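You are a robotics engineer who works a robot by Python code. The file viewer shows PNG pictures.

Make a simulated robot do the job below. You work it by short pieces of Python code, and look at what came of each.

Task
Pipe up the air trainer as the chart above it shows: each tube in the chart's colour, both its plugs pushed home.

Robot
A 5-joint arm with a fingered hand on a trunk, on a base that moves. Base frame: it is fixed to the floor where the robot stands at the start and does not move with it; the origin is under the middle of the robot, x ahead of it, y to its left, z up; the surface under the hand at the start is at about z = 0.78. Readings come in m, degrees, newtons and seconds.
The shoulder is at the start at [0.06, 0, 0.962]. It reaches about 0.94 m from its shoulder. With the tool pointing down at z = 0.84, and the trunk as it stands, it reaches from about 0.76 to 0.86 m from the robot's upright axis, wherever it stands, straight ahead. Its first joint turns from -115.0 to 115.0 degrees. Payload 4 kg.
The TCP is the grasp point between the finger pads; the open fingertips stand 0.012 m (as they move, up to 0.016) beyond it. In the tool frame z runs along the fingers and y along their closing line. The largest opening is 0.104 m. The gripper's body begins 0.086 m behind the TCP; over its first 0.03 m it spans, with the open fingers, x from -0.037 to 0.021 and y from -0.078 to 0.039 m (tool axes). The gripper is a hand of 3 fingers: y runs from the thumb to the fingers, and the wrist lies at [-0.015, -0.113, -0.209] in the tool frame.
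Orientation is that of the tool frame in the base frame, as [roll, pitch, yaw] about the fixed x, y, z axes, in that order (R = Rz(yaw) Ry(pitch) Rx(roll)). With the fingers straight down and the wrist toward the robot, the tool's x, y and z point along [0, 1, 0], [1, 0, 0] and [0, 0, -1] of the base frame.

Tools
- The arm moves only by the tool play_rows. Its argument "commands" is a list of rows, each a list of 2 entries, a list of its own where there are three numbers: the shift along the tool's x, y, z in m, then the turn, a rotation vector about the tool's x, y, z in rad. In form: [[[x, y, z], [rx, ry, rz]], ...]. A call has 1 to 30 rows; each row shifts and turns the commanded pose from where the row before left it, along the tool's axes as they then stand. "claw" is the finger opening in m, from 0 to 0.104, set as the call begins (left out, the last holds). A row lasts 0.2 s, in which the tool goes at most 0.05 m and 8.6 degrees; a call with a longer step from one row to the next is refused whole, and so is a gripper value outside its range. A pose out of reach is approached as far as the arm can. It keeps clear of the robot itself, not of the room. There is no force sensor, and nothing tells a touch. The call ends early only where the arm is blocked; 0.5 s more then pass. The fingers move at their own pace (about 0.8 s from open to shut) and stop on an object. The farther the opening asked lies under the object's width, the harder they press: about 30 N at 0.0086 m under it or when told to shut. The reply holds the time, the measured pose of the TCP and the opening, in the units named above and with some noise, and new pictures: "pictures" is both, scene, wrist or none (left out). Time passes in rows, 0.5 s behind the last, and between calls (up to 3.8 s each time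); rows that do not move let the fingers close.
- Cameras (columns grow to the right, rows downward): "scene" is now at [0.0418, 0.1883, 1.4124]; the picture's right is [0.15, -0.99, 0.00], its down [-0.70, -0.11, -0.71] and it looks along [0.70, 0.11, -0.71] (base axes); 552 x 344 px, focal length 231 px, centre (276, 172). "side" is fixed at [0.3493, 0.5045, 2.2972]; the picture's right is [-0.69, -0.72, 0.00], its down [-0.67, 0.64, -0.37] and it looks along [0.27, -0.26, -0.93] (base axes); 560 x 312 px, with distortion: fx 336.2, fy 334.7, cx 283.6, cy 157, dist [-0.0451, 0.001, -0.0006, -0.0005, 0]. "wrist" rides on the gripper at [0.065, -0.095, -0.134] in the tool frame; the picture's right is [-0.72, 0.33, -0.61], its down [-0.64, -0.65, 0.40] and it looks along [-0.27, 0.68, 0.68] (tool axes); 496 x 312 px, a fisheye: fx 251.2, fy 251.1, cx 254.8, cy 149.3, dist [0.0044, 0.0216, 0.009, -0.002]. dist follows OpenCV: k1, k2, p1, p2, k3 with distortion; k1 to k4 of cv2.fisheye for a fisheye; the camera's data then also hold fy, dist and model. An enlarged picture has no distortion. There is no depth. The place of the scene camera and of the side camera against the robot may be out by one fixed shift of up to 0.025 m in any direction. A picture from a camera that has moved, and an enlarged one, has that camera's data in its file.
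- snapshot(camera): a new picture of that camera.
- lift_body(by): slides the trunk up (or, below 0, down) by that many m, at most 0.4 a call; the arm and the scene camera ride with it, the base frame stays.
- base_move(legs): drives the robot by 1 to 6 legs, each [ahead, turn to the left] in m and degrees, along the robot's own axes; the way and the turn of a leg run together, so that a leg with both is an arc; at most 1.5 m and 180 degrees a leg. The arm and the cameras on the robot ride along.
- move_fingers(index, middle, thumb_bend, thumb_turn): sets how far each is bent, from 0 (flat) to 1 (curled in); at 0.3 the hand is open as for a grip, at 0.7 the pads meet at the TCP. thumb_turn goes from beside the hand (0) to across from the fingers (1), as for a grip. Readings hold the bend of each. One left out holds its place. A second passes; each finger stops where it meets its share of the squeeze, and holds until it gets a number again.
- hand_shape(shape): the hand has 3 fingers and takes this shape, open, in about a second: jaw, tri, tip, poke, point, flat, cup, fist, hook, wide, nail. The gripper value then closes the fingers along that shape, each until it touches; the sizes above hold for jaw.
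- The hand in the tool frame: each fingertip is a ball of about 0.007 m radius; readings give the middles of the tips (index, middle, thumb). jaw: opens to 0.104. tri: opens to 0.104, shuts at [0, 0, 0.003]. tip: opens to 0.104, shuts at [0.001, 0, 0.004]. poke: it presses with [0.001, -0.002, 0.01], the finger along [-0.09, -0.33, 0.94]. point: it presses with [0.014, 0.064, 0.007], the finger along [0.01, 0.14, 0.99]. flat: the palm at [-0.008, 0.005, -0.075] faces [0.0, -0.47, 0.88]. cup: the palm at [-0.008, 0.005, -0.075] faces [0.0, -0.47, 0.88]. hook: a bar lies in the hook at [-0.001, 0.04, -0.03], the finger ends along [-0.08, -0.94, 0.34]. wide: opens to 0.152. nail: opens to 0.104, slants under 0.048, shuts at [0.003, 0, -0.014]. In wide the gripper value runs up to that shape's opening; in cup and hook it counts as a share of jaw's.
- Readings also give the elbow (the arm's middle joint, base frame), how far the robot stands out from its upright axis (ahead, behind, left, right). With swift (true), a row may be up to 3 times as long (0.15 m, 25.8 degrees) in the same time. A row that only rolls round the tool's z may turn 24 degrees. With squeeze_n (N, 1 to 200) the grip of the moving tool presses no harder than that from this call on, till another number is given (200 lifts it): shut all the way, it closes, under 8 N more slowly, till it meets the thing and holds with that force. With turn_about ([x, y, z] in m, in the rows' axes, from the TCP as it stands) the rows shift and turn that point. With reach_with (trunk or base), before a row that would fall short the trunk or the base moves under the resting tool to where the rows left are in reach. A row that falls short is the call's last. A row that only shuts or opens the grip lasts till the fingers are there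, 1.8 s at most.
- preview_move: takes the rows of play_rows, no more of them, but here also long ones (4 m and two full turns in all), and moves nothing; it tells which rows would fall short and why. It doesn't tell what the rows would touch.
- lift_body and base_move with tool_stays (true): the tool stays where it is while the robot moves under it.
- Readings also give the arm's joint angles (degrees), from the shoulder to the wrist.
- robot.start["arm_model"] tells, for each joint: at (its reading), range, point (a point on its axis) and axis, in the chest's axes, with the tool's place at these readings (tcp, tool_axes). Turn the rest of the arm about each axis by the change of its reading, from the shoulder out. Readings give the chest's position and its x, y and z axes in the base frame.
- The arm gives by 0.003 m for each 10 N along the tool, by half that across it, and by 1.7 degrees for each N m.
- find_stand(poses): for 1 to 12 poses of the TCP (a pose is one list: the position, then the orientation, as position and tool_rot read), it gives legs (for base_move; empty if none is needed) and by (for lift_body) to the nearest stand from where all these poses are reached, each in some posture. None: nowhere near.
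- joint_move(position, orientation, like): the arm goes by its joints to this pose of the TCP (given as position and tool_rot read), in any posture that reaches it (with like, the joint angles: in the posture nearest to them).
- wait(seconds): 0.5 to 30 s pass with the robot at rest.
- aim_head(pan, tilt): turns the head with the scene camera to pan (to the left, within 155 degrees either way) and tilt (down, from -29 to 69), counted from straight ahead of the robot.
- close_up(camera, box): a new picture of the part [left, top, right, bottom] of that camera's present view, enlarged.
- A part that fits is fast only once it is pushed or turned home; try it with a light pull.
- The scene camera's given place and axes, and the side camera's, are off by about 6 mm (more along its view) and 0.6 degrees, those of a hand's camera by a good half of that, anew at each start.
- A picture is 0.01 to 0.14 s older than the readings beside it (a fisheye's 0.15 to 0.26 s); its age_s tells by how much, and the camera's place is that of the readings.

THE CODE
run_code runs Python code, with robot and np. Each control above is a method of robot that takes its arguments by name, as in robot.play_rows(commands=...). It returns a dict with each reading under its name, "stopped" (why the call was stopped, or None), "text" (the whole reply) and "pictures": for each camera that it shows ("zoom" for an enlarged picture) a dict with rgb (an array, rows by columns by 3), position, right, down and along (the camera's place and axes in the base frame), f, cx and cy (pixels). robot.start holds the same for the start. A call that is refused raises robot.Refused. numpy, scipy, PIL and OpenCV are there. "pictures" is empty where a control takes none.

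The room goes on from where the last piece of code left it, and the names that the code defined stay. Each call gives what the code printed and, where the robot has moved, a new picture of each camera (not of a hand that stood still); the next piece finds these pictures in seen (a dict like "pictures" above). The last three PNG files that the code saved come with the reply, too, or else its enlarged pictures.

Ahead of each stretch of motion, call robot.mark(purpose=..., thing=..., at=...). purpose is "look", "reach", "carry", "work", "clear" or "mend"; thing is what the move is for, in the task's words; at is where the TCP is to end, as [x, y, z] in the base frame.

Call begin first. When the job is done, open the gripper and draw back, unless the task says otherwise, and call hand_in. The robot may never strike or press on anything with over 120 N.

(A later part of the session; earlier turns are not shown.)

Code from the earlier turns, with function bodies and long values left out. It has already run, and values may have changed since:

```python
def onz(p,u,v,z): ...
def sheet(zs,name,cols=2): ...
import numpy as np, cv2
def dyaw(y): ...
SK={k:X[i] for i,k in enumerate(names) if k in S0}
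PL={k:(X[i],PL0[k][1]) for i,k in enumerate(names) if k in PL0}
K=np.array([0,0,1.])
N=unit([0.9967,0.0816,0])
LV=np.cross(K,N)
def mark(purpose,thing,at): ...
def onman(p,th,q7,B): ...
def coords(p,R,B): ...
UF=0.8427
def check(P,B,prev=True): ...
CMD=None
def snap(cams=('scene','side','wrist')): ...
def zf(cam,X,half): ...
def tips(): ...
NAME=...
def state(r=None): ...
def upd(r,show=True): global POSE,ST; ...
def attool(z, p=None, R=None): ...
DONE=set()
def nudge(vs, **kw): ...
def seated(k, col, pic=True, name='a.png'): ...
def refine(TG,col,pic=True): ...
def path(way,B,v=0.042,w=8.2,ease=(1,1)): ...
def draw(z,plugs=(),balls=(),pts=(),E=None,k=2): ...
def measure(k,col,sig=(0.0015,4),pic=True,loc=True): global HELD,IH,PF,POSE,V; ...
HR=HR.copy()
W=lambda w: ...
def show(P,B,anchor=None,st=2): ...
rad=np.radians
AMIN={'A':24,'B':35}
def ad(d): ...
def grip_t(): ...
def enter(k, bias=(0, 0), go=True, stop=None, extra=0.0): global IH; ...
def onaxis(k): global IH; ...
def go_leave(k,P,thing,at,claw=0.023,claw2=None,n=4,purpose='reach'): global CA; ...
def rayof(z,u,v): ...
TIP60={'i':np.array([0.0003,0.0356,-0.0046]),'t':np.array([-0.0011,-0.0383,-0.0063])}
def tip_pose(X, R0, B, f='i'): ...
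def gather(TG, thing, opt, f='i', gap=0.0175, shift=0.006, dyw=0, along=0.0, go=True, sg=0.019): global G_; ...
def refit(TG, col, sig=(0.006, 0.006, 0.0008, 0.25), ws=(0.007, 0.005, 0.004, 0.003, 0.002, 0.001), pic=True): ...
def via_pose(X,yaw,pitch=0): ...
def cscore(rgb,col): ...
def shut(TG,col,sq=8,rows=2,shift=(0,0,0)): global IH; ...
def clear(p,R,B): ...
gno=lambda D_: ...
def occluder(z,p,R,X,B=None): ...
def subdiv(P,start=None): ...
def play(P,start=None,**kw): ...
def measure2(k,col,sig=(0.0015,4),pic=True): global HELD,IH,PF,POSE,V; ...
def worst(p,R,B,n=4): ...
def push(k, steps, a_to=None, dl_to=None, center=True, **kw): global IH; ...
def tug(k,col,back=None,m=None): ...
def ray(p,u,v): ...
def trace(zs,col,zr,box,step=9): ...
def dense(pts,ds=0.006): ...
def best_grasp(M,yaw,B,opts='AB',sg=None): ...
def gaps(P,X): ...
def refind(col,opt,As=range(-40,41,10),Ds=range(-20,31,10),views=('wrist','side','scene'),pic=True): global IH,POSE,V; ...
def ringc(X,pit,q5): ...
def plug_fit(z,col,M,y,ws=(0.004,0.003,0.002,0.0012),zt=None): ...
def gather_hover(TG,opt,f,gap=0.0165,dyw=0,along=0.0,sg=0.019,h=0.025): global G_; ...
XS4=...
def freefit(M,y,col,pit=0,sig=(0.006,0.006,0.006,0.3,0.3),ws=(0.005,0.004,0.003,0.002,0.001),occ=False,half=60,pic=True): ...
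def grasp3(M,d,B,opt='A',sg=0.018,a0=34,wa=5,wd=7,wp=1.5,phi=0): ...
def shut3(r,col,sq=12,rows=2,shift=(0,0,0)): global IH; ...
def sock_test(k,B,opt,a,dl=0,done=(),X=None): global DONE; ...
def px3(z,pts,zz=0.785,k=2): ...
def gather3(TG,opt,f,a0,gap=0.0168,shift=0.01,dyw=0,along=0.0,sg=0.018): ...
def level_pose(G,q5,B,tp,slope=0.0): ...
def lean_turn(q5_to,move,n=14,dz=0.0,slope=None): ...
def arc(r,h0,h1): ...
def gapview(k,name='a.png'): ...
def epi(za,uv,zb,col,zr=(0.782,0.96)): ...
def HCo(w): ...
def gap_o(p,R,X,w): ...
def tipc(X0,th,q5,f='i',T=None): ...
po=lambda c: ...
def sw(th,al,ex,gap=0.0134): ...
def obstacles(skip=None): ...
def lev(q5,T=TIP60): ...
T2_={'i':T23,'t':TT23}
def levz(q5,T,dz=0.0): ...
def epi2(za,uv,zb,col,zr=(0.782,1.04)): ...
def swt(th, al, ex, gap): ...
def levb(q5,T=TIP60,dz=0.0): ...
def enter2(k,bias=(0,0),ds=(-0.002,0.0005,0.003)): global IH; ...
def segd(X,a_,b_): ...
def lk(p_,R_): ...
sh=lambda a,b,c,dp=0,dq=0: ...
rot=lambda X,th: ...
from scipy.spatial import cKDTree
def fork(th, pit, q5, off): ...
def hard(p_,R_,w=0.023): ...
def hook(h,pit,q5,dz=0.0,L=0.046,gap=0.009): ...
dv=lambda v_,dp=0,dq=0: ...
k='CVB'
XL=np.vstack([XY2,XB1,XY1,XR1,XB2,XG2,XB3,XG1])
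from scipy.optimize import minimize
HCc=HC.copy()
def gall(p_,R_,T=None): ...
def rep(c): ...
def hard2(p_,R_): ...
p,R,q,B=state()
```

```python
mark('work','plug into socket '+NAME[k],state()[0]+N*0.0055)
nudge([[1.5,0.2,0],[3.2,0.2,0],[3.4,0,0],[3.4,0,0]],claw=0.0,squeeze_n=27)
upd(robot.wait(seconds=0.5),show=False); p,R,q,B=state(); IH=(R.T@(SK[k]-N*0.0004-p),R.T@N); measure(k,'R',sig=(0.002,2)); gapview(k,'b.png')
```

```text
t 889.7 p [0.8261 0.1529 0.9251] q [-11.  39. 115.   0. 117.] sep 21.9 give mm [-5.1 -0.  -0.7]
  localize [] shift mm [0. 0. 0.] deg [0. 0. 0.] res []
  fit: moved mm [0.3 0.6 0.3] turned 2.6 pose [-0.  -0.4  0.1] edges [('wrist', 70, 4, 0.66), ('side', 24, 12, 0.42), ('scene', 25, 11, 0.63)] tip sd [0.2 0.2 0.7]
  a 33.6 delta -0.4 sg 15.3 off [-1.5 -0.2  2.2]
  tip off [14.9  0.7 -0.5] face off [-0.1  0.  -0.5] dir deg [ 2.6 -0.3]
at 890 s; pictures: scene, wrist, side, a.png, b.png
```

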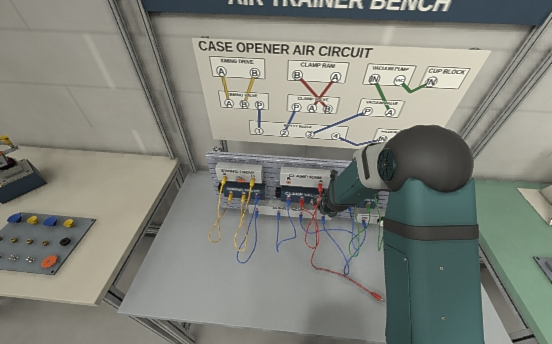

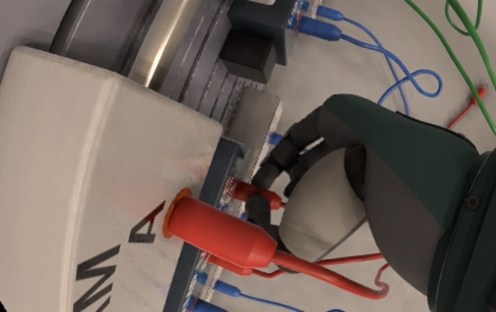

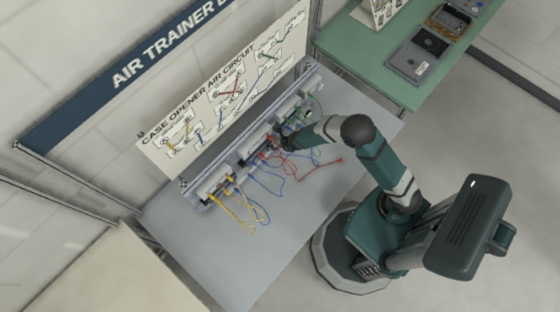

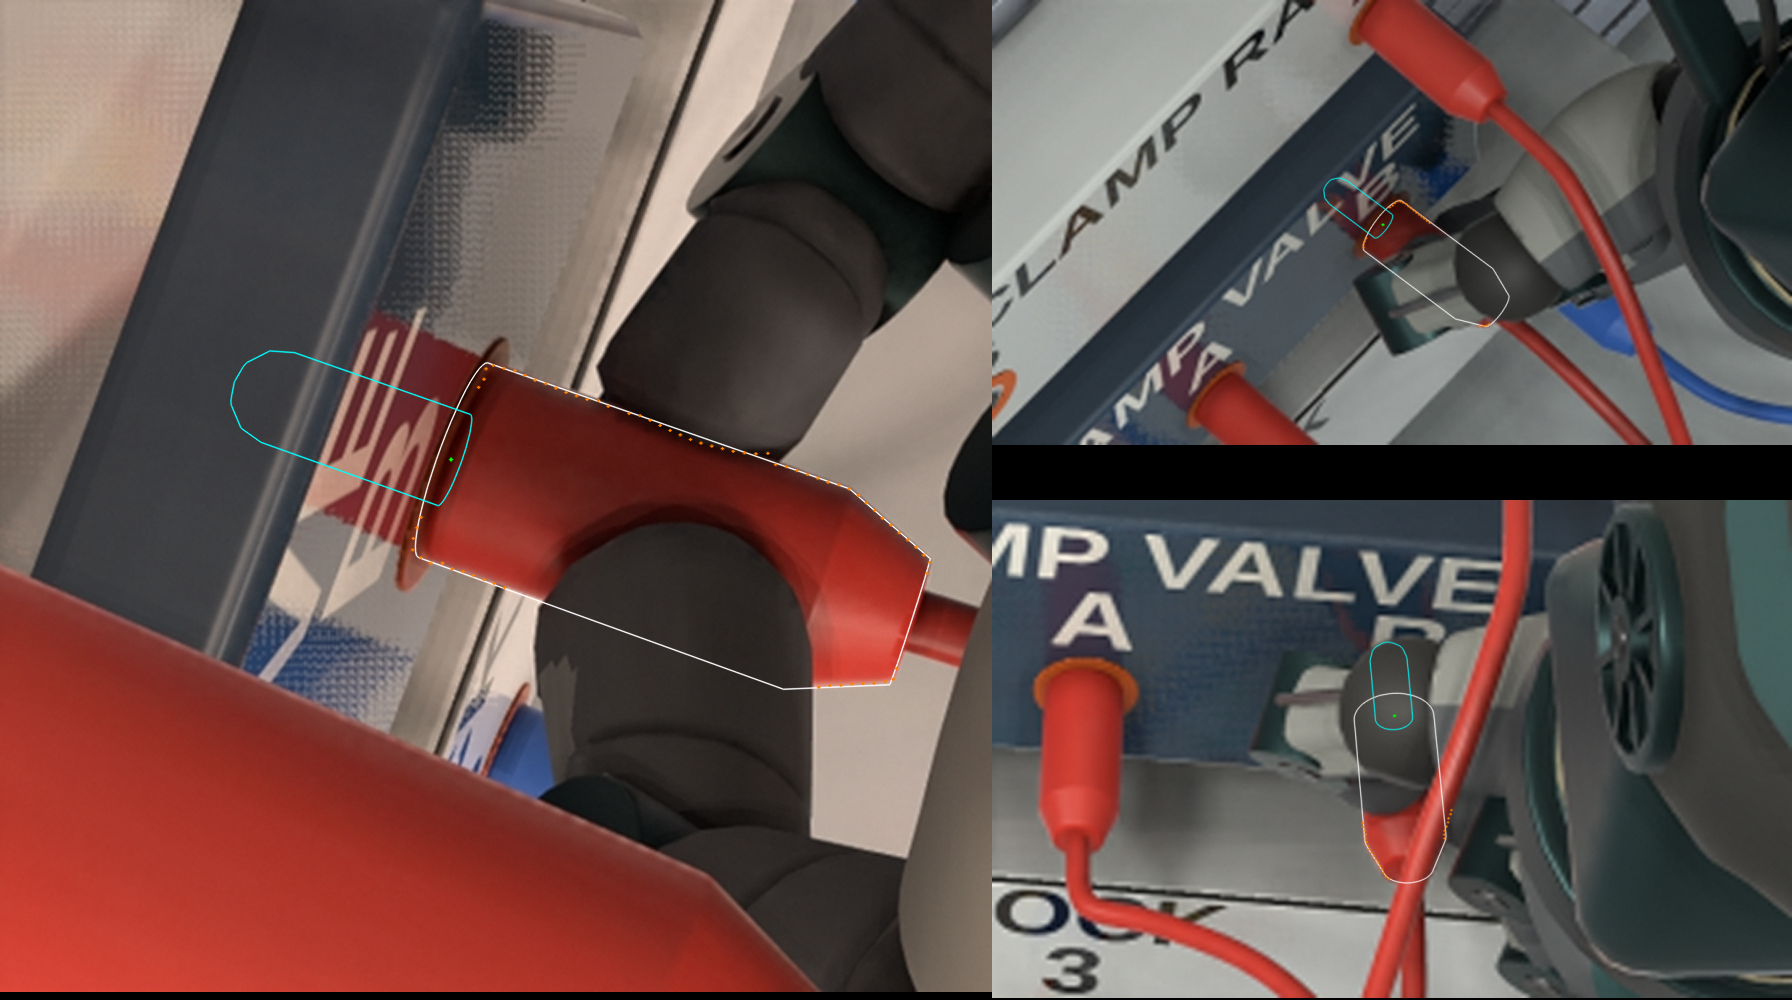

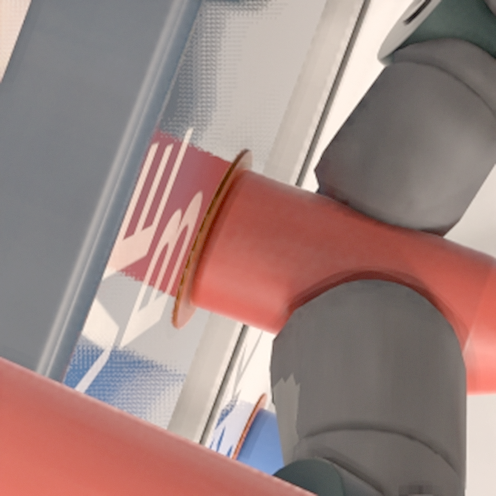

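```python
tug(k,'R',back=11.2,m=measure); gapview(k,'c.png'); print(len(DONE))
snap(); X=np.array([0.65,0.04,0.85]); zs=zf('scene',X,75); zd=zf('side',X,55); sheet([draw(zs,k=2)],'a.png',1); sheet([draw(zd,k=2)],'b.png',1)
```

```text
t 891.3 p [0.8238 0.1531 0.925 ] q [-11.  38. 116.  -0. 118.] sep 21.7 give mm [ 3.9  0.4 -0.8]
  localize [] shift mm [0. 0. 0.] deg [0. 0. 0.] res []
  fit: moved mm [1.7 0.1 1.2] turned 1.6 pose [ 0.3 -0.5  0. ] edges [('wrist', 74, 1, 0.69), ('side', 29, 12, 0.19), ('scene', 33, 2, 0.44)] tip sd [0.2 0.2 0.7]
  a 33.9 delta 1.2 sg 15.3 off [-1.7 -0.2  2.5]
  tip off [14.7  0.6 -1.4] face off [-0.3  0.2 -1. ] dir deg [ 1.7 -1.3]
  holds CVB
19
at 891 s; pictures: scene, wrist, side, c.png, a.png, b.png
```

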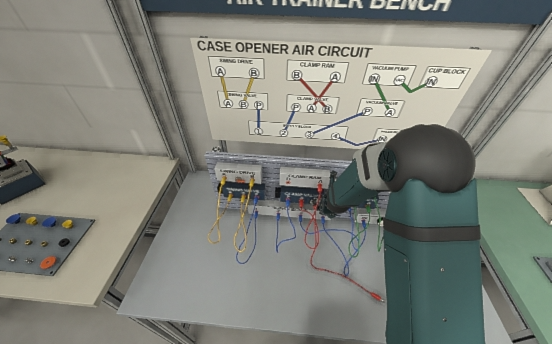

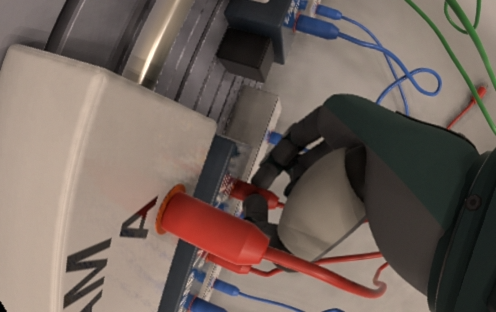

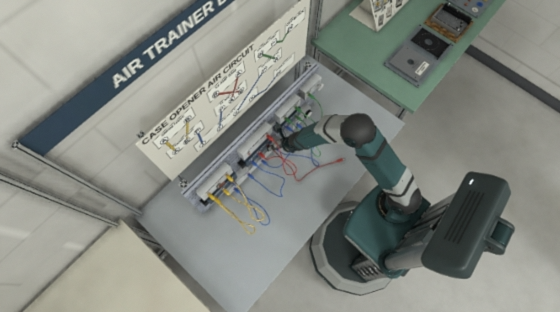

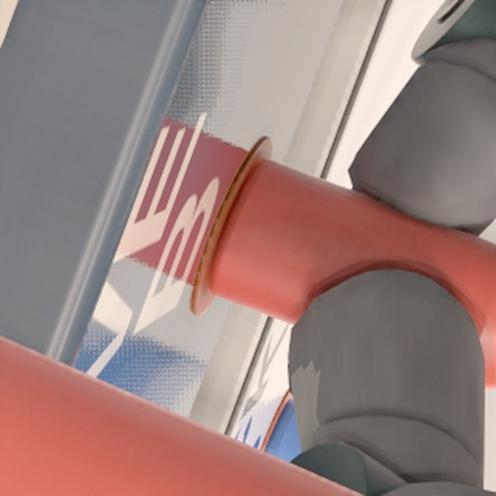

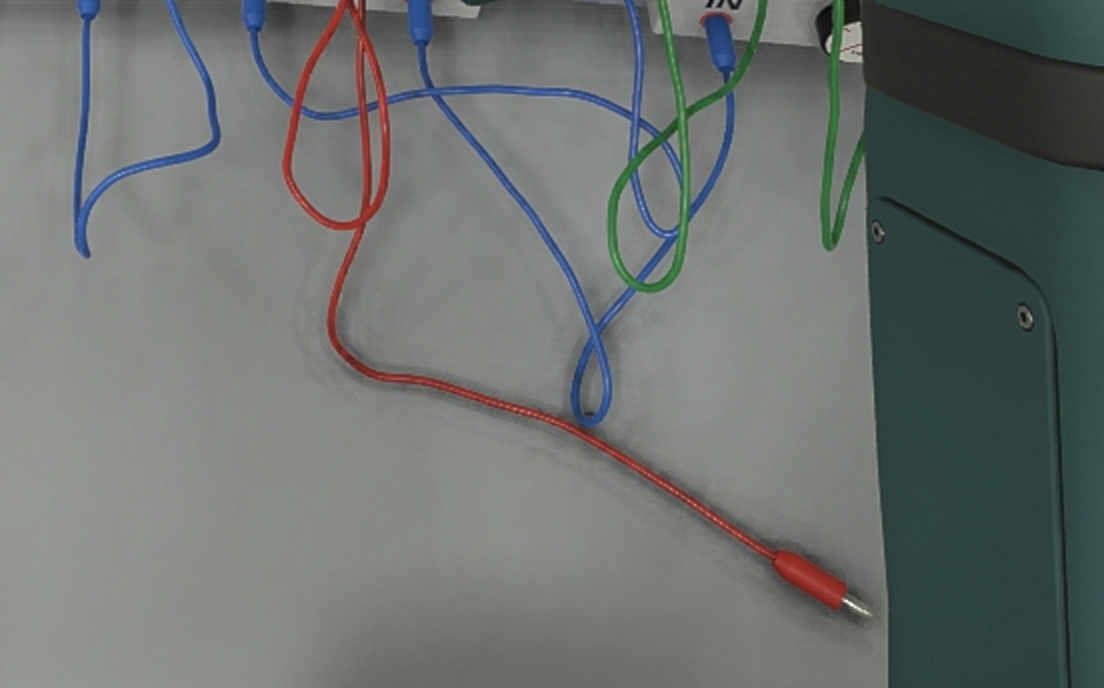

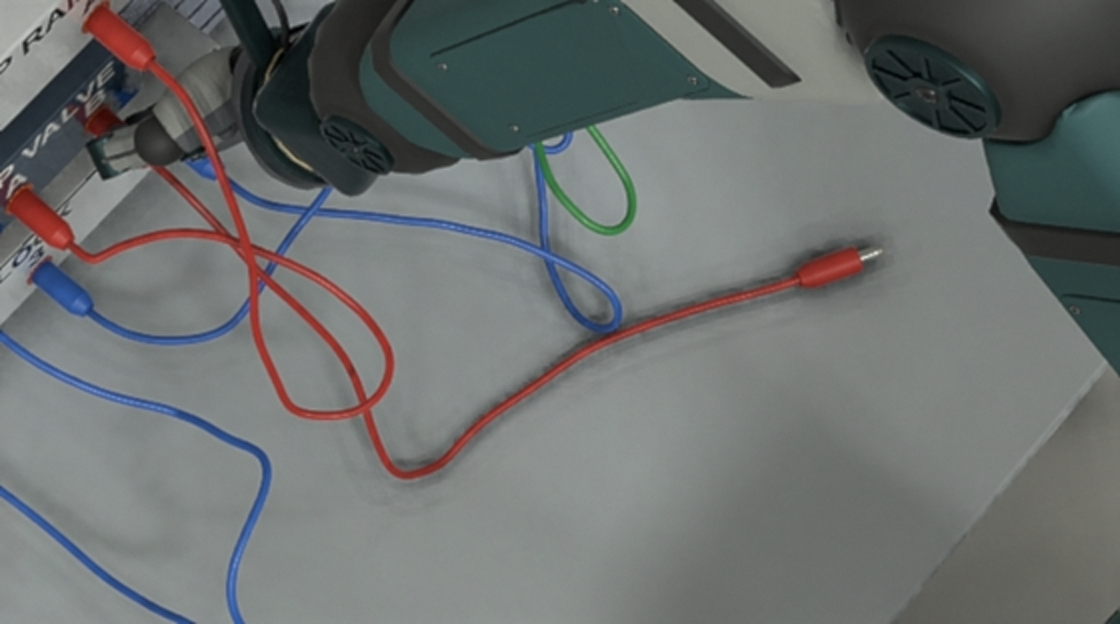

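```python
M0=onz(zs,810/2,582/2,0.788); fs=[plug_fit(zf('scene',M0,14),'R',M0,rad(-115)),plug_fit(zf('side',M0,12),'R',M0,rad(-115))]
for f in fs: print(f[0].round(4),np.degrees(f[1]).round(1))
TG=((fs[0][0]+fs[1][0])/2,(fs[0][1]+fs[1][1])/2); PL['R2l']=TG
p,R,q,B=state(); o=TG[0]-[0.285,0.013,0]; print('psi',np.degrees(np.arctan2(o[1],o[0])),np.hypot(*o[:2]))
for uv in [(362,30),(365,120),(365,200),(350,260),(330,325),(350,362),(400,378),(480,400),(570,428),(680,495),(775,555)]:
    print(uv,epi2(zs,uv,zd,'R',zr=(0.778,0.94))[:6])
for opt in 'AB':
    for a0 in (34,24,14):
        g_=grasp3(TG[0],dyaw(TG[1]),B,opt,0.018,a0); print(opt,a0,round(g_[0],1),g_[2].round(1),np.degrees(g_[5]).round(0),np.round(clear(g_[3],g_[4],B)[:2],3),gap_o(g_[3],g_[4],XL,0.023))
for opt in 'AB':
    for a in (16,20,24,28,34):
        for dl in (-4,4): print('CRB',opt,a,dl,sock_test('CRB',B,opt,a,dl))
```

```text
[ 0.5913 -0.087   0.788 ] -113.9
[ 0.5912 -0.0868  0.788 ] -113.8
psi -18.066059316678462 0.3221474592298042
(362, 30) [[0.769, 0.139, 0.903], [0.75, 0.141, 0.931]]
(365, 120) [[0.759, 0.128, 0.838], [0.73, 0.133, 0.886]]
(365, 200) [[0.701, 0.128, 0.861], [0.669, 0.134, 0.92]]
(350, 260) [[0.683, 0.131, 0.834]]
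(330, 325) [[0.66, 0.137, 0.811], [0.643, 0.14, 0.847]]
(350, 362) [[0.655, 0.123, 0.785]]
(400, 378) [[0.651, 0.099, 0.785]]
(480, 400) [[0.649, 0.059, 0.781]]
(570, 428) [[0.64, 0.017, 0.788]]
(680, 495) [[0.619, -0.033, 0.785]]
(775, 555) [[0.597, -0.072, 0.792], [0.589, -0.066, 0.812]]
A 34 25.9 [17.2  0.6 26.7] [ 20.  61. 144. -66. -27.] [0.002 0.149] (68, 10)
A 24 13.9 [11.   0.3 18.7] [ 21.  59. 144. -62. -18.] [0.003 0.149] (69, 10)
A 14 5.3 [ 5.7  0.1 11.3] [ 21.  59. 144. -60.  -9.] [0.003 0.152] (70, 4)
B 34 9.5 [ 26.   -0.4 -18.3] [  13.   67.   95.   62. -141.] [0.001 0.023] (-37, 15)
B 24 3.9 [ 18.3  -0.2 -11.2] [  14.   64.  100.   57. -151.] [0.001 0.039] (-27, 14)
B 14 0.6 [11.6 -0.1 -4.2] [  14.   62.  103.   53. -161.] [0.002 0.053] (-20, 14)
CRB A 16 -4 ([(0, 57, 3), (28, 58, 3)], array([-26.,  39.,  86.,  44., -80.]), 0)
CRB A 16 4 ([(-5, 57, 3), (23, 57, 3)], array([-25.,  36.,  91.,  36., -74.]), 0)
CRB A 20 -4 ([(1, 57, 3), (29, 59, 3)], array([-26.,  37.,  90.,  39., -83.]), 0)
CRB A 20 4 ([(-4, 57, 3), (24, 57, 3)], array([-25.,  34.,  95.,  31., -76.]), 0)
CRB A 24 -4 ([(3, 57, 3), (31, 60, 3)], array([-26.,  35.,  94.,  34., -85.]), 0)
CRB A 24 4 ([(-2, 57, 3), (26, 58, 3)], array([-25.,  33.,  98.,  26., -78.]), 0)
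CRB A 28 -4 ([(4, 58, 3), (32, 60, 3)], array([-26.,  33.,  97.,  29., -87.]), 0)
CRB A 28 4 ([(-1, 57, 3), (27, 58, 3)], array([-26.,  31., 101.,  20., -80.]), 0)
CRB A 34 -4 ([(6, 59, 3), (34, 62, 3)], array([-26.,  31., 102.,  21., -91.]), 0)
CRB A 34 4 ([(2, 57, 3), (30, 59, 3)], array([-26.,  30., 106.,  12., -83.]), 0)
CRB B 16 -4 ([(11, 37, 10), (39, 34, 3)], array([-22.,  32.,  99.,  38., 122.]), 0)
CRB B 16 4 ([(10, 33, 10), (37, 33, 10)], array([-21.,  31., 104.,  30., 115.]), 0)
CRB B 20 -4 ([(11, 37, 10), (39, 34, 3)], array([-22.,  31., 103.,  32., 125.]), 0)
CRB B 20 4 ([(10, 32, 10), (36, 33, 10)], array([-22.,  30., 107.,  24., 118.]), 0)
CRB B 24 -4 ([(11, 36, 4), (39, 35, 3)], array([-22.,  30., 105.,  27., 128.]), 0)
CRB B 24 4 ([(11, 32, 10), (35, 33, 10)], array([-22.,  29., 110.,  19., 121.]), 0)
CRB B 28 -4 ([(11, 34, 4), (39, 36, 4)], array([-22.,  29., 108.,  22., 131.]), 0)
CRB B 28 4 ([(11, 31, 4), (35, 32, 4)], array([-22.,  28., 112.,  14., 125.]), 0)
CRB B 34 -4 ([(11, 32, 4), (39, 34, 4)], array([-23.,  28., 112.,  15., 136.]), 0)
CRB B 34 4 ([(11, 29, 4), (37, 30, 4)], array([-22.,  28., 116.,   6., 130.]), 0)
at 891 s; pictures: 4891_zoom.png, 4892_zoom.png
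```

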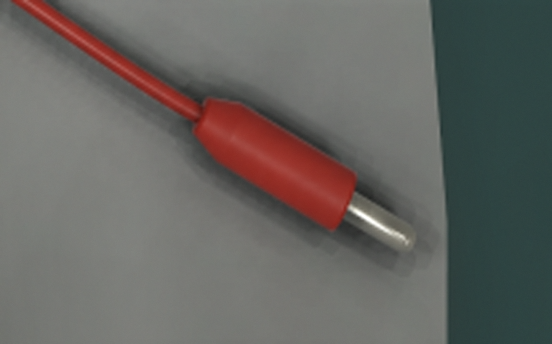

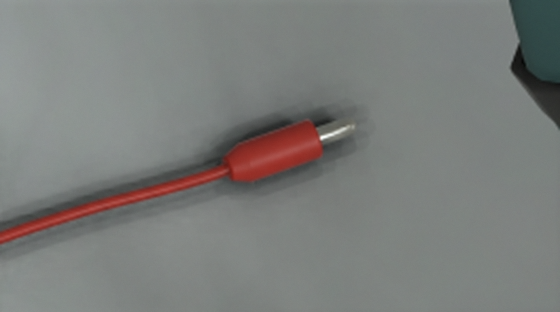

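```python
XR2=dense([SK['CVB']-N*0.03,(0.78,0.142,0.928),(0.755,0.139,0.912),(0.73,0.133,0.886),(0.701,0.128,0.861),(0.683,0.131,0.834),(0.662,0.136,0.808),(0.655,0.123,0.786),(0.651,0.099,0.785),(0.649,0.059,0.784),(0.64,0.017,0.785),(0.619,-0.033,0.785),(0.598,-0.072,0.788)])
cg,P2=gather3(TG,'A','t',31,gap=0.0175,shift=0.022,dyw=43,along=0.011)
print(cg[:3].round(4),np.degrees(cg[3:]).round(1),np.degrees(clear(*po(cg),B)[2]).round(0),gap_o(*po(cg),XR2,0.06),gap_o(*po(cg),np.vstack([XL,XS4]),0.06),gap_o(*P2[-1],np.vstack([XL,XS4]),0.023))
print([(np.round(x[0]+x[1]@T2_['t'],4),np.round(x[0]+x[1]@T2_['i'],4)) for x in P2])
c0=coords(p,R,B); sh=lambda a,b,c,dp=0,dq=0:c0+np.r_[(N*a+LV*b+K*c)*1e-3,rad(dp),rad(dq)]
way=[c0,sh(-17,-15,9),sh(-42,-30,28),W([0.745,0.105,1.0,156,108]),W([0.70,0.075,1.065,164,72]),W([0.645,-0.02,1.065,174,20]),W([0.612,-0.085,0.98,170,-22]),W([0.607,-0.082,0.88,150,-38]),cg+[0,0,0.03,rad(6),0]]
P=[(p,onman(p,c0[3],c0[4],B))]+path(way,B,v=0.036)
print([gap_o(p_,R_,XL,0.023 if i<8 else 0.06) for i,(p_,R_) in enumerate(P)]); print(gaps(P,XR2)); SKIP='CVB'; show(P,B,st=3); check(P,B); SKIP=None
```

```text
grasp A [32.2 -0.1 -2.7] tips [ 0.6427 -0.0655  0.7907] [ 0.572  -0.0871  0.79  ]
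[ 0.6095 -0.078   0.7854] [133.  -39.6] [ 15.  63. 145. -74. -40.] (21, 8) (39, 3) (45, 10)
[(array([ 0.5986, -0.0817,  0.7915]), array([ 0.6358, -0.0719,  0.7907])), (array([ 0.6091, -0.0871,  0.7892]), array([ 0.6464, -0.0777,  0.7884]))]
[(6, 7), (3, 7), (7, 11), (-5, 4), (4, 3), (8, 3), (31, 3), (45, 2), (43, 2), (45, 0), (41, 0), (40, 0), (47, 0), (59, 0), (70, 0), (69, 3), (64, 3), (56, 3), (41, 3), (29, 3), (22, 3), (27, 3), (33, 4), (36, 4), (41, 4)]
[1, 9, 30, 57, 85, 115, 138, 155, 167, 176, 187, 201, 216, 230, 240, 246, 235, 209, 183, 158, 132, 102, 69, 45, 32]
[0.824 0.153 0.925] [-11.  38. 116.  -1. 117.] [0.124 0.007] head 6 pitch -1 
[0.769 0.113 0.97 ] [ -7.  25. 129.  -0. 116.] [0.169 0.025] head 5 pitch -2 
[0.72  0.091 1.042] [ -4.   9. 132.  18.  92.] [0.249 0.059] head 23 pitch -8 
[0.692 0.066 1.065] [ -1.   6. 129.  31.  65.] [0.275 0.077] head 44 pitch -17 
[0.659 0.007 1.065] [  7.   7. 126.  40.  34.] [0.275 0.09 ] head 67 pitch -25 
[ 0.63  -0.052  1.047] [ 15.   8. 128.  37.   3.] [0.258 0.102] head 91 pitch -29 
[ 0.611 -0.085  0.973] [ 18.  15. 135.  19. -24.] [0.185 0.116] head 113 pitch -35 
[ 0.607 -0.082  0.888] [ 16.  28. 148. -25. -38.] [0.108 0.129] head 119 pitch -50 
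[ 0.609 -0.078  0.815] [ 15.  52. 147. -60. -40.] [0.041 0.136] head 109 pitch -59 
[ 0.609 -0.078  0.815] [ 15.  52. 147. -60. -40.] [0.041 0.136] head 109 pitch -59 
rows 25 min table 0.041 panel 0.007 far 0.000 qmin [-11.   6. 116. -60. -40.] qmax [ 18.  52. 149.  41. 117.]
would fall short: row 22, 23, 24, 25 (row 22: joint 3 at its end (1 is at the shoulder); short by 0.011 m and 3.0 degrees; the last pose is in reach with the trunk moved by 0.05 m; with reach_with the robot looks for a place from which the rows are in reach)
at 891 s; pictures: scene, wrist, side
```

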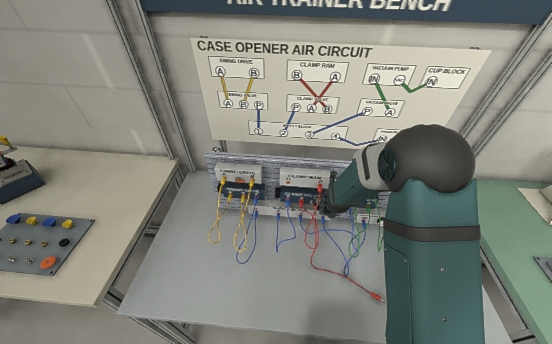

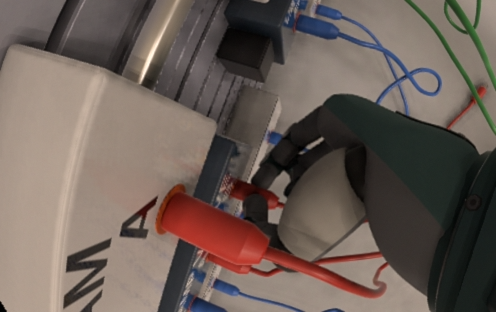

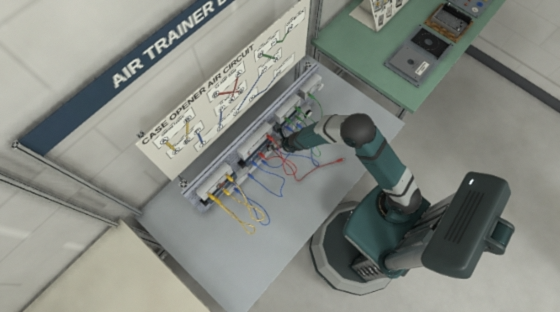

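```python
TL=cKDTree(np.vstack([XL,XR2[6:]])); gl=lambda p_,R_,w=0.023:TL.query(p_+HCo(w)@R_.T)[0]-HR-0.002
prev=sh(-17,-14,8); EW=[prev]; print(gl(*po(prev)).min())
for z_ in (0.955,0.98,1.01,1.04):
    def cost(v):
        c=np.r_[v[0]*0.01,v[1]*0.01,z_,rad(v[2]*5),rad(v[3]*5)]; p_,R_=po(c); d=gl(p_,R_); cl=clear(p_,R_,B)
        return np.sum(np.maximum(0,0.02-d)**2)*4e4+max(0,0.025-cl[1])**2*4e4+max(0,np.degrees(cl[2][2])-143)**2+0.25*np.sum(((c[:2]-prev[:2]-[-0.015,-0.005])*100)**2)+0.006*np.sum((np.degrees(c[3:]-prev[3:])-[2,-3])**2)
    x0=np.r_[prev[:2]*100,np.degrees(prev[3:])/5]
    v=minimize(cost,x0,method='Nelder-Mead',options=dict(maxfev=400,xatol=0.03,fatol=0.01,initial_simplex=x0+np.vstack([np.zeros(4),np.eye(4)]))).x
    prev=np.r_[v[0]*0.01,v[1]*0.01,z_,rad(v[2]*5),rad(v[3]*5)]; EW.append(prev); d=gl(*po(prev)); print(prev[:3].round(3),np.degrees(prev[3:]).round(0),round(d.min()*1000),d.argmin())
way=[c0]+EW+[W([0.695,0.075,1.07,166,68]),W([0.645,-0.02,1.065,175,18]),W([0.61,-0.088,0.98,173,-22]),W([0.603,-0.086,0.885,160,-38]),cg+[0,0,0.03,rad(11),0]]
P=[(p,onman(p,c0[3],c0[4],B))]+path(way,B,v=0.036)
print([gap_o(p_,R_,XL,0.023 if i<8 else 0.06)[0] for i,(p_,R_) in enumerate(P)]); SKIP='CVB'; show(P,B,st=3); check(P,B); SKIP=None
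```

```text
0.0046110378995386486
[0.793 0.119 0.955] [137. 132.] 17 11
[0.765 0.116 0.98 ] [128. 141.] 18 5
[0.757 0.118 1.01 ] [135. 138.] 20 4
[0.745 0.114 1.04 ] [140. 135.] 25 3
[6, 3, 10, 12, 16, 13, 16, 21, 20, 25, 32, 39, 42, 45, 47, 48, 49, 50, 44, 43, 50, 62, 69, 65, 60, 45, 29, 20, 26, 36, 37, 40]
[0.824 0.153 0.925] [-11.  38. 116.  -1. 117.] [0.124 0.007] head 6 pitch -1 
[0.798 0.122 0.946] [ -9.  33. 129. -18. 125.] [0.136 0.024] head -3 pitch 8 
[0.764 0.116 0.984] [-10.  32. 143. -46. 141.] [0.154 0.036] head -17 pitch 18 
[0.733 0.107 1.05 ] [ -8.   8. 141.  -3. 127.] [0.24  0.069] head -5 pitch 5 
[0.716 0.096 1.065] [ -6.   5. 135.  17. 103.] [0.268 0.077] head 14 pitch -4 
[0.702 0.083 1.07 ] [ -3.   5. 130.  29.  78.] [0.278 0.076] head 34 pitch -13 
[0.678 0.048 1.069] [  2.   7. 126.  38.  50.] [0.279 0.083] head 57 pitch -22 
[ 0.645 -0.02   1.065] [ 11.   8. 125.  42.  18.] [0.274 0.094] head 81 pitch -27 
[ 0.616 -0.082  1.007] [ 18.  13. 130.  31. -14.] [0.216 0.113] head 105 pitch -31 
[ 0.604 -0.087  0.918] [ 17.  23. 139.   4. -35.] [0.132 0.124] head 124 pitch -39 
[ 0.608 -0.08   0.826] [ 16.  45. 146. -44. -40.] [0.048 0.133] head 118 pitch -54 
[ 0.609 -0.078  0.815] [ 15.  48. 146. -50. -40.] [0.038 0.133] head 116 pitch -56 
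rows 32 min table 0.038 panel 0.007 far 0.000 qmin [-11.   5. 116. -50. -40.] qmax [ 19.  48. 146.  42. 141.]
every row is in reach
at 891 s; pictures: scene, wrist, side
```

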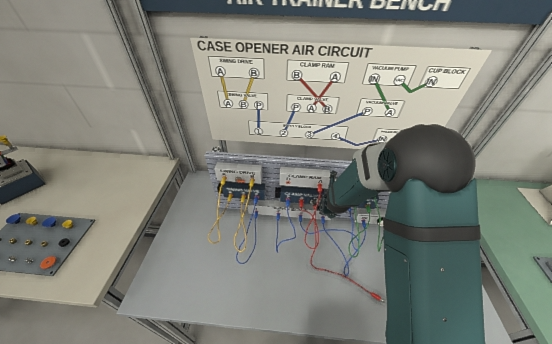

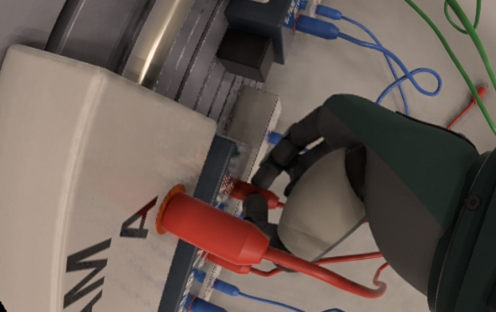

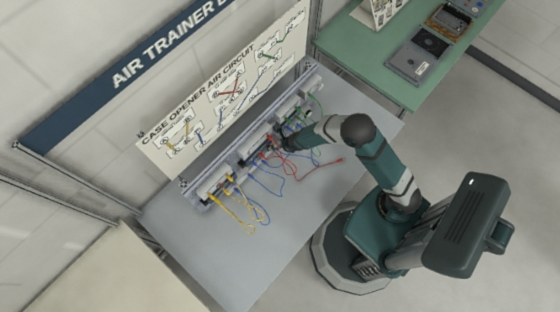

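```python
best=None
for y1 in (0.122,0.126,0.13):
    way=[c0,sh(-17,-14,8),W([0.778,y1+0.002,0.952,149,120]),W([0.745,y1,0.99,149,120]),W([0.718,y1-0.012,1.045,156,102]),W([0.69,0.07,1.07,166,64]),W([0.645,-0.02,1.065,175,18]),W([0.61,-0.088,0.98,173,-22]),W([0.603,-0.086,0.885,160,-38]),cg+[0,0,0.03,rad(11),0]]
    P=[(p,onman(p,c0[3],c0[4],B))]+path(way,B,v=0.034); gg=[gap_o(p_,R_,XL,0.023 if i<9 else 0.06)[0] for i,(p_,R_) in enumerate(P)]; print(y1,gg)
    if best is None or min(gg[2:])>best[0]: best=(min(gg[2:]),P)
P=best[1]; SKIP='CVB'; ok=check(P,B); SKIP=None
if ok and best[0]>=5:
    go_leave('CVB',P,'red tube plug for clamp ram B',cg[:3],claw2=0.06,n=9)
    upd(robot.wait(seconds=0.5),show=False); seated('CVB','R',pic=False); TG=refine(TG,'R'); print(TG)
```

```text
0.122 [6, 3, 6, 1, 19, 18, 29, 41, 51, 46, 50, 50, 44, 43, 50, 62, 69, 65, 59, 44, 28, 20, 27, 36, 37, 40]
0.126 [6, 4, 3, -2, 17, 21, 31, 42, 51, 47, 50, 50, 44, 44, 51, 62, 68, 65, 59, 44, 28, 20, 27, 36, 37, 40]
0.13 [6, 4, 1, -6, 14, 25, 33, 43, 52, 48, 50, 49, 44, 44, 51, 63, 68, 65, 59, 44, 28, 20, 27, 36, 37, 40]
rows 26 min table 0.038 panel 0.007 far 0.000 qmin [-11.   5. 116. -50. -40.] qmax [ 19.  48. 146.  42. 120.]
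every row is in reach
at 891 s; pictures: scene, wrist, side
```

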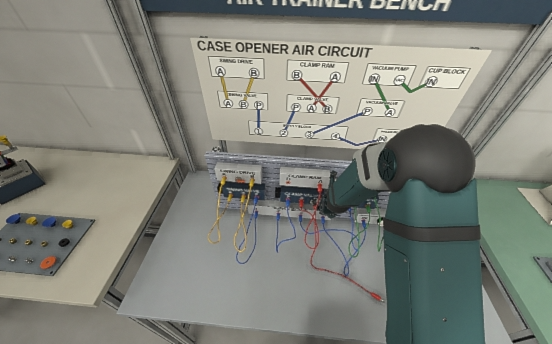

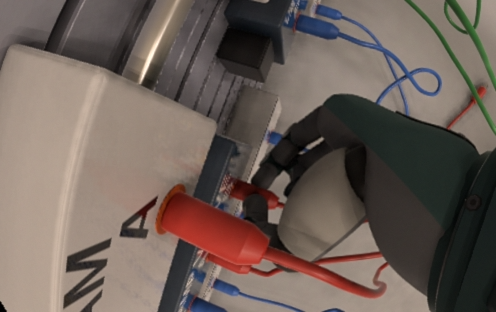

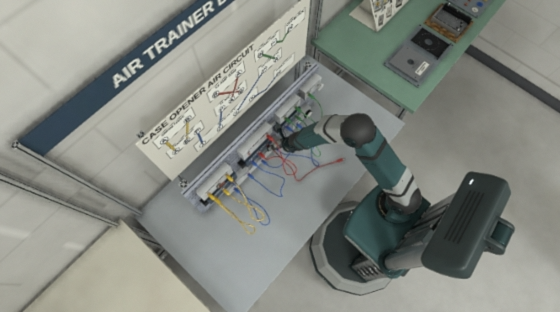

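```python
best=None
for y1,y2,pt,q5 in ((0.120,0.116,146,123),(0.118,0.114,144,125),(0.120,0.113,143,126),(0.121,0.116,141,128)):
    way=[c0,sh(-17,-14,8),W([0.783,y1,0.95,pt+1,q5-1]),W([0.752,y2,0.985,pt,q5]),W([0.72,0.11,1.045,154,104]),W([0.69,0.07,1.07,166,64]),W([0.645,-0.02,1.065,175,18]),W([0.61,-0.088,0.98,173,-22]),W([0.603,-0.086,0.885,160,-38]),cg+[0,0,0.03,rad(11),0]]
    P=[(p,onman(p,c0[3],c0[4],B))]+path(way,B,v=0.034); gg=[gap_o(p_,R_,XL,0.023 if i<9 else 0.06)[0] for i,(p_,R_) in enumerate(P)]
    fine=path(way[:5],B,v=0.008); m=min(gap_o(p_,R_,XL,0.023)[0] for p_,R_ in fine[3:]); print(y1,gg[:9],m)
    if best is None or m>best[0]: best=(m,P)
P=best[1]; SKIP='CVB'; ok=check(P,B); SKIP=None
if ok and best[0]>=3:
    go_leave('CVB',P,'red tube plug for clamp ram B',cg[:3],claw2=0.06,n=9)
    upd(robot.wait(seconds=0.5),show=False); seated('CVB','R',pic=False); TG=refine(TG,'R'); print(TG)
```

```text
0.12 [6, 3, 9, 7, 9, 13, 22, 36, 46] 3
0.118 [6, 3, 10, 8, 2, 17, 15, 27, 38] 2
0.12 [6, 3, 9, 12, 3, 13, 13, 24, 36] 3
0.121 [6, 3, 9, 11, 8, 12, 14, 21, 32] 6
rows 28 min table 0.038 panel 0.007 far 0.000 qmin [-11.   5. 116. -50. -40.] qmax [ 19.  48. 146.  42. 128.]
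every row is in reach
  t 898.5 p [ 0.6078 -0.0791  0.8156] q [ 16.  49. 146. -51. -40.] sep 73.7 give mm [-1.8 -1.   0.2]
  seated CVB [('side', [-0.6, 0.6], 62), ('scene', [-0.8, 0.4], 59)]
  refine mm [-0.6  1.4  0. ] deg 0.0 edges 113 res 0.35
(array([ 0.5907, -0.0855,  0.788 ]), np.float64(-1.9860250233877013))
at 899 s; pictures: scene, wrist, side, a.png
```

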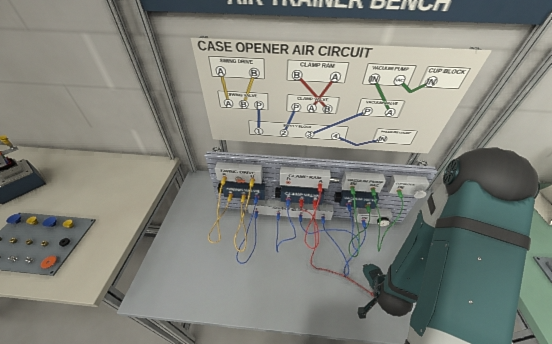

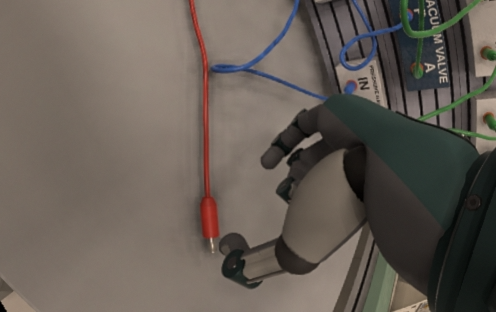

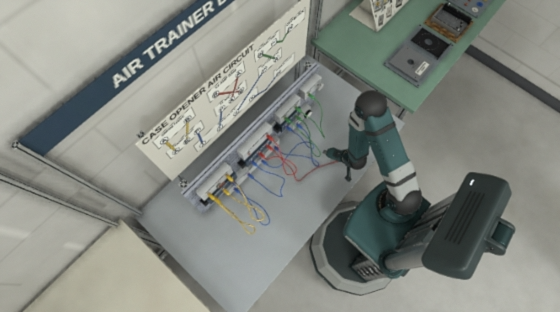

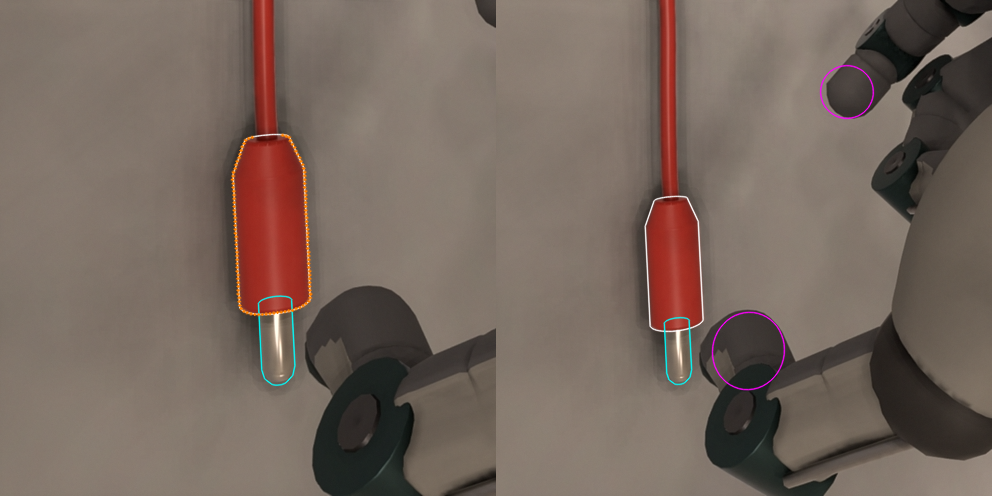

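```python
k='CRB'; p,R,q,B=state(); cg,P2=gather3(TG,'A','t',31,gap=0.0178,shift=0.024,dyw=43,along=0.0115)
P=path([coords(p,R,B),cg],B,v=0.016); ce=coords(*P2[-1],B); zt=po(cg)[1][:,2]; dlat=ce[:3]-cg[:3]-zt*0.0088
PS=[po(cg+np.r_[dlat*f+zt*0.0088*h,0,0]) for f,h in ((0.3,0.35),(0.6,0.8),(0.85,1),(1,1))]
print([np.round(x[0]+x[1]@TIP60['t'],4) for x in P])
if check(P+PS,B):
    mark('reach','red tube plug for clamp ram B',PS[-1][0]); play(P); play(PS,start=CMD,claw=0.023,squeeze_n=12)
    upd(robot.wait(seconds=0.5),show=False); snap(); T=tips(); print(T.round(4)); M,y=TG; X=(T[0]+T[2])/2
    z=attool(zf('wrist',X,75)); sheet([draw(z,balls=[(T[0],.007),(T[2],.007)],k=2)],'a.png',1); sheet([draw(zf('scene',X+[0,0.05,0],45),k=2)],'b.png',1)
```

```text
grasp A [32.2 -0.1 -2.8] tips [ 0.6417 -0.0644  0.7908] [ 0.571  -0.0861  0.79  ]
[array([ 0.5714, -0.0878,  0.8199]), array([ 0.5711, -0.087 ,  0.8062]), array([ 0.571 , -0.0864,  0.7954]), array([ 0.571 , -0.0861,  0.79  ])]
rows 8 min table 0.002 panel 0.117 far 0.000 qmin [ 15.  51. 140. -75. -40.] qmax [ 16.  63. 146. -55. -40.]
every row is in reach
  t 900.3 p [ 0.6085 -0.0778  0.7859] q [ 15.  63. 145. -74. -40.] sep 73.7 give mm [-0.1 -0.9  0.5]
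  t 901.6 p [ 0.6321 -0.0905  0.7777] q [ 16.  63. 140. -70. -40.] sep 40.0 give mm [ 0.2 -0.1 -0. ]
[[ 0.6467 -0.0769  0.7888]
 [ 0.6225 -0.0782  0.8239]
 [ 0.6107 -0.0871  0.7896]]
at 902 s; pictures: scene, wrist, side, a.png, b.png
```

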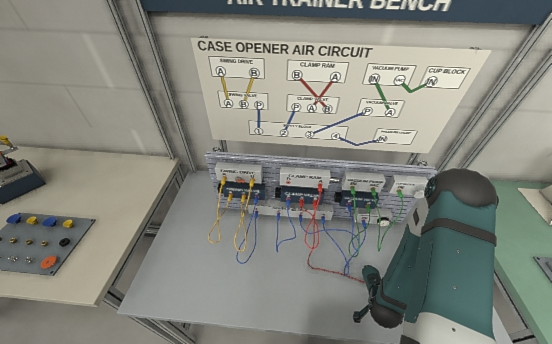

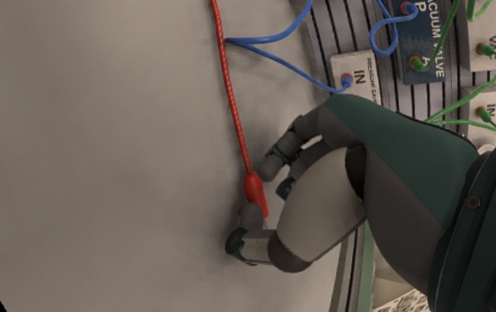

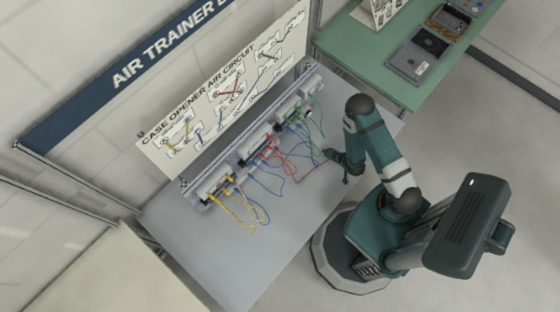

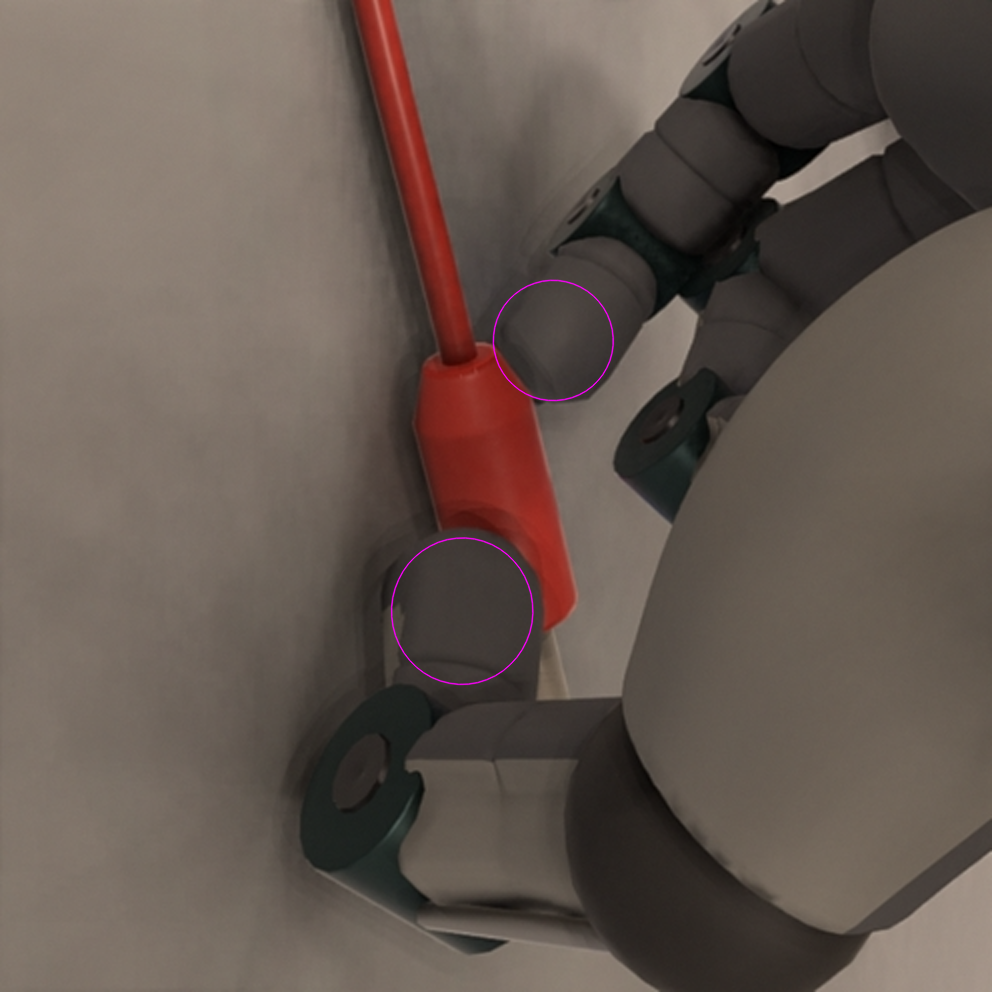

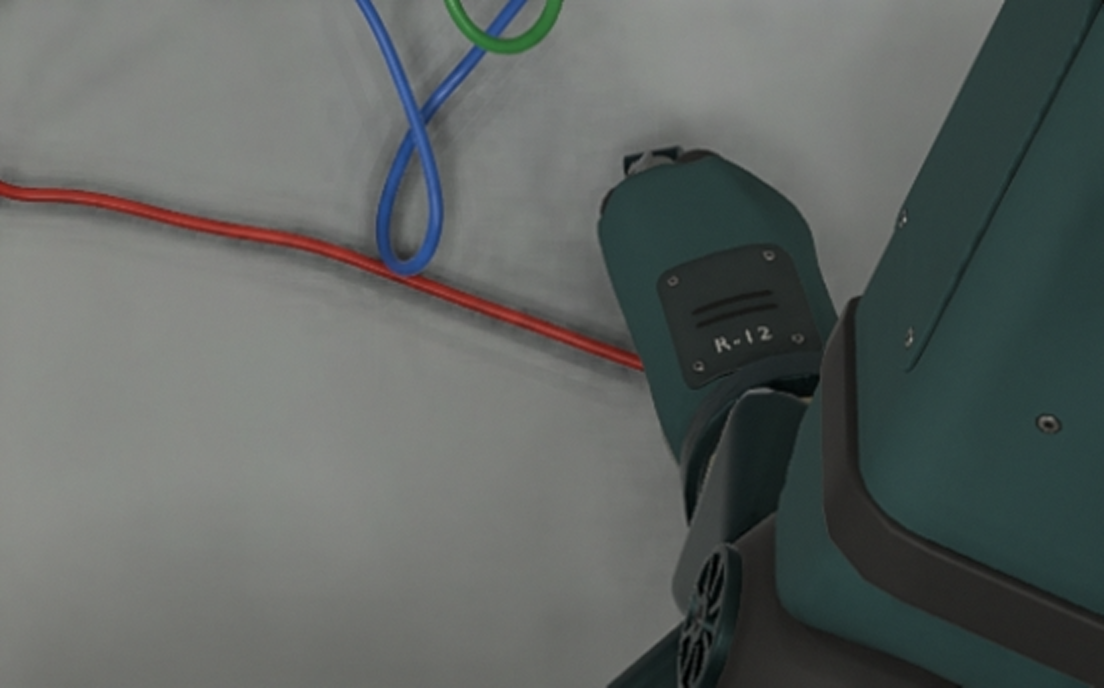

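```python
r=freefit(np.array([0.6245,-0.088,0.788]),rad(-102),'R',0,sig=(0.005,0.005,0.0005,0.3,0.05),occ=True); p,R,q,B=state(); print(ad(R.T@dyaw(r[1])))
for a0 in (34,28,24):
    g_=grasp3(r[0],dyaw(r[1]),B,'A',0.0175,a0); print(a0,g_[2].round(1),np.degrees(g_[5]).round(0))
```

```text
free [ 0.6253 -0.0823  0.788 ] yaw -94.2 pitch -0.4 edges 80 res 0.35 tips [[-7.0, 20.9, 0.7], [5.8, -14.2, 1.6]]
(np.float64(26.98962328713699), np.float64(-19.896891371766795), 'A')
34 [24.6  0.5 17.7] [ 17.  61. 140. -65. -37.]
28 [20.3  0.3 13.1] [ 17.  60. 140. -61. -31.]
24 [17.8  0.2 10.1] [ 17.  59. 140. -60. -28.]
at 902 s; pictures: a.png
```

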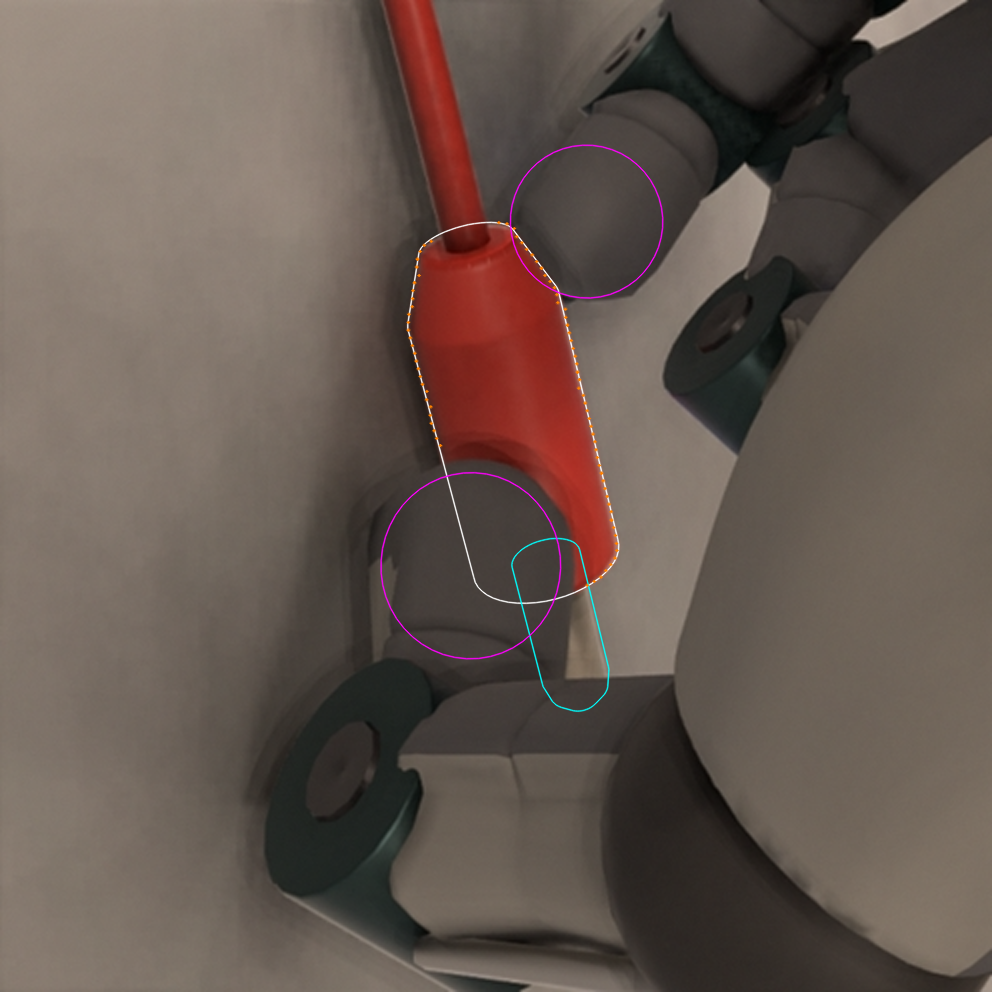

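```python
shut3(r,'R',sq=12,shift=(-2.9,0.3,-0.9),rows=3)
```

```text
t 903.3 p [ 0.6325 -0.0875  0.776 ] q [ 16.  63. 140. -70. -39.] sep 25.5 give mm [ 0.1  0.1 -0.7]
  sep 25.5 [[0.003, 0.0111, -0.0143], [0.0027, -0.0144, -0.0158]]
  fit: moved mm [ 0.2 -0.2  1.2] turned 0.8 pose [0. 0. 0.] edges [('wrist', 74, 5, 0.23), ('side', 0, 0, 0), ('scene', 0, 0, 0)] tip sd [1.3 1.3 1.2]
  a 26.5 delta -8.8 sg 18.0 off [ 0.5 -0.2  0.9]
at 903 s; pictures: scene, wrist, side, a.png
```

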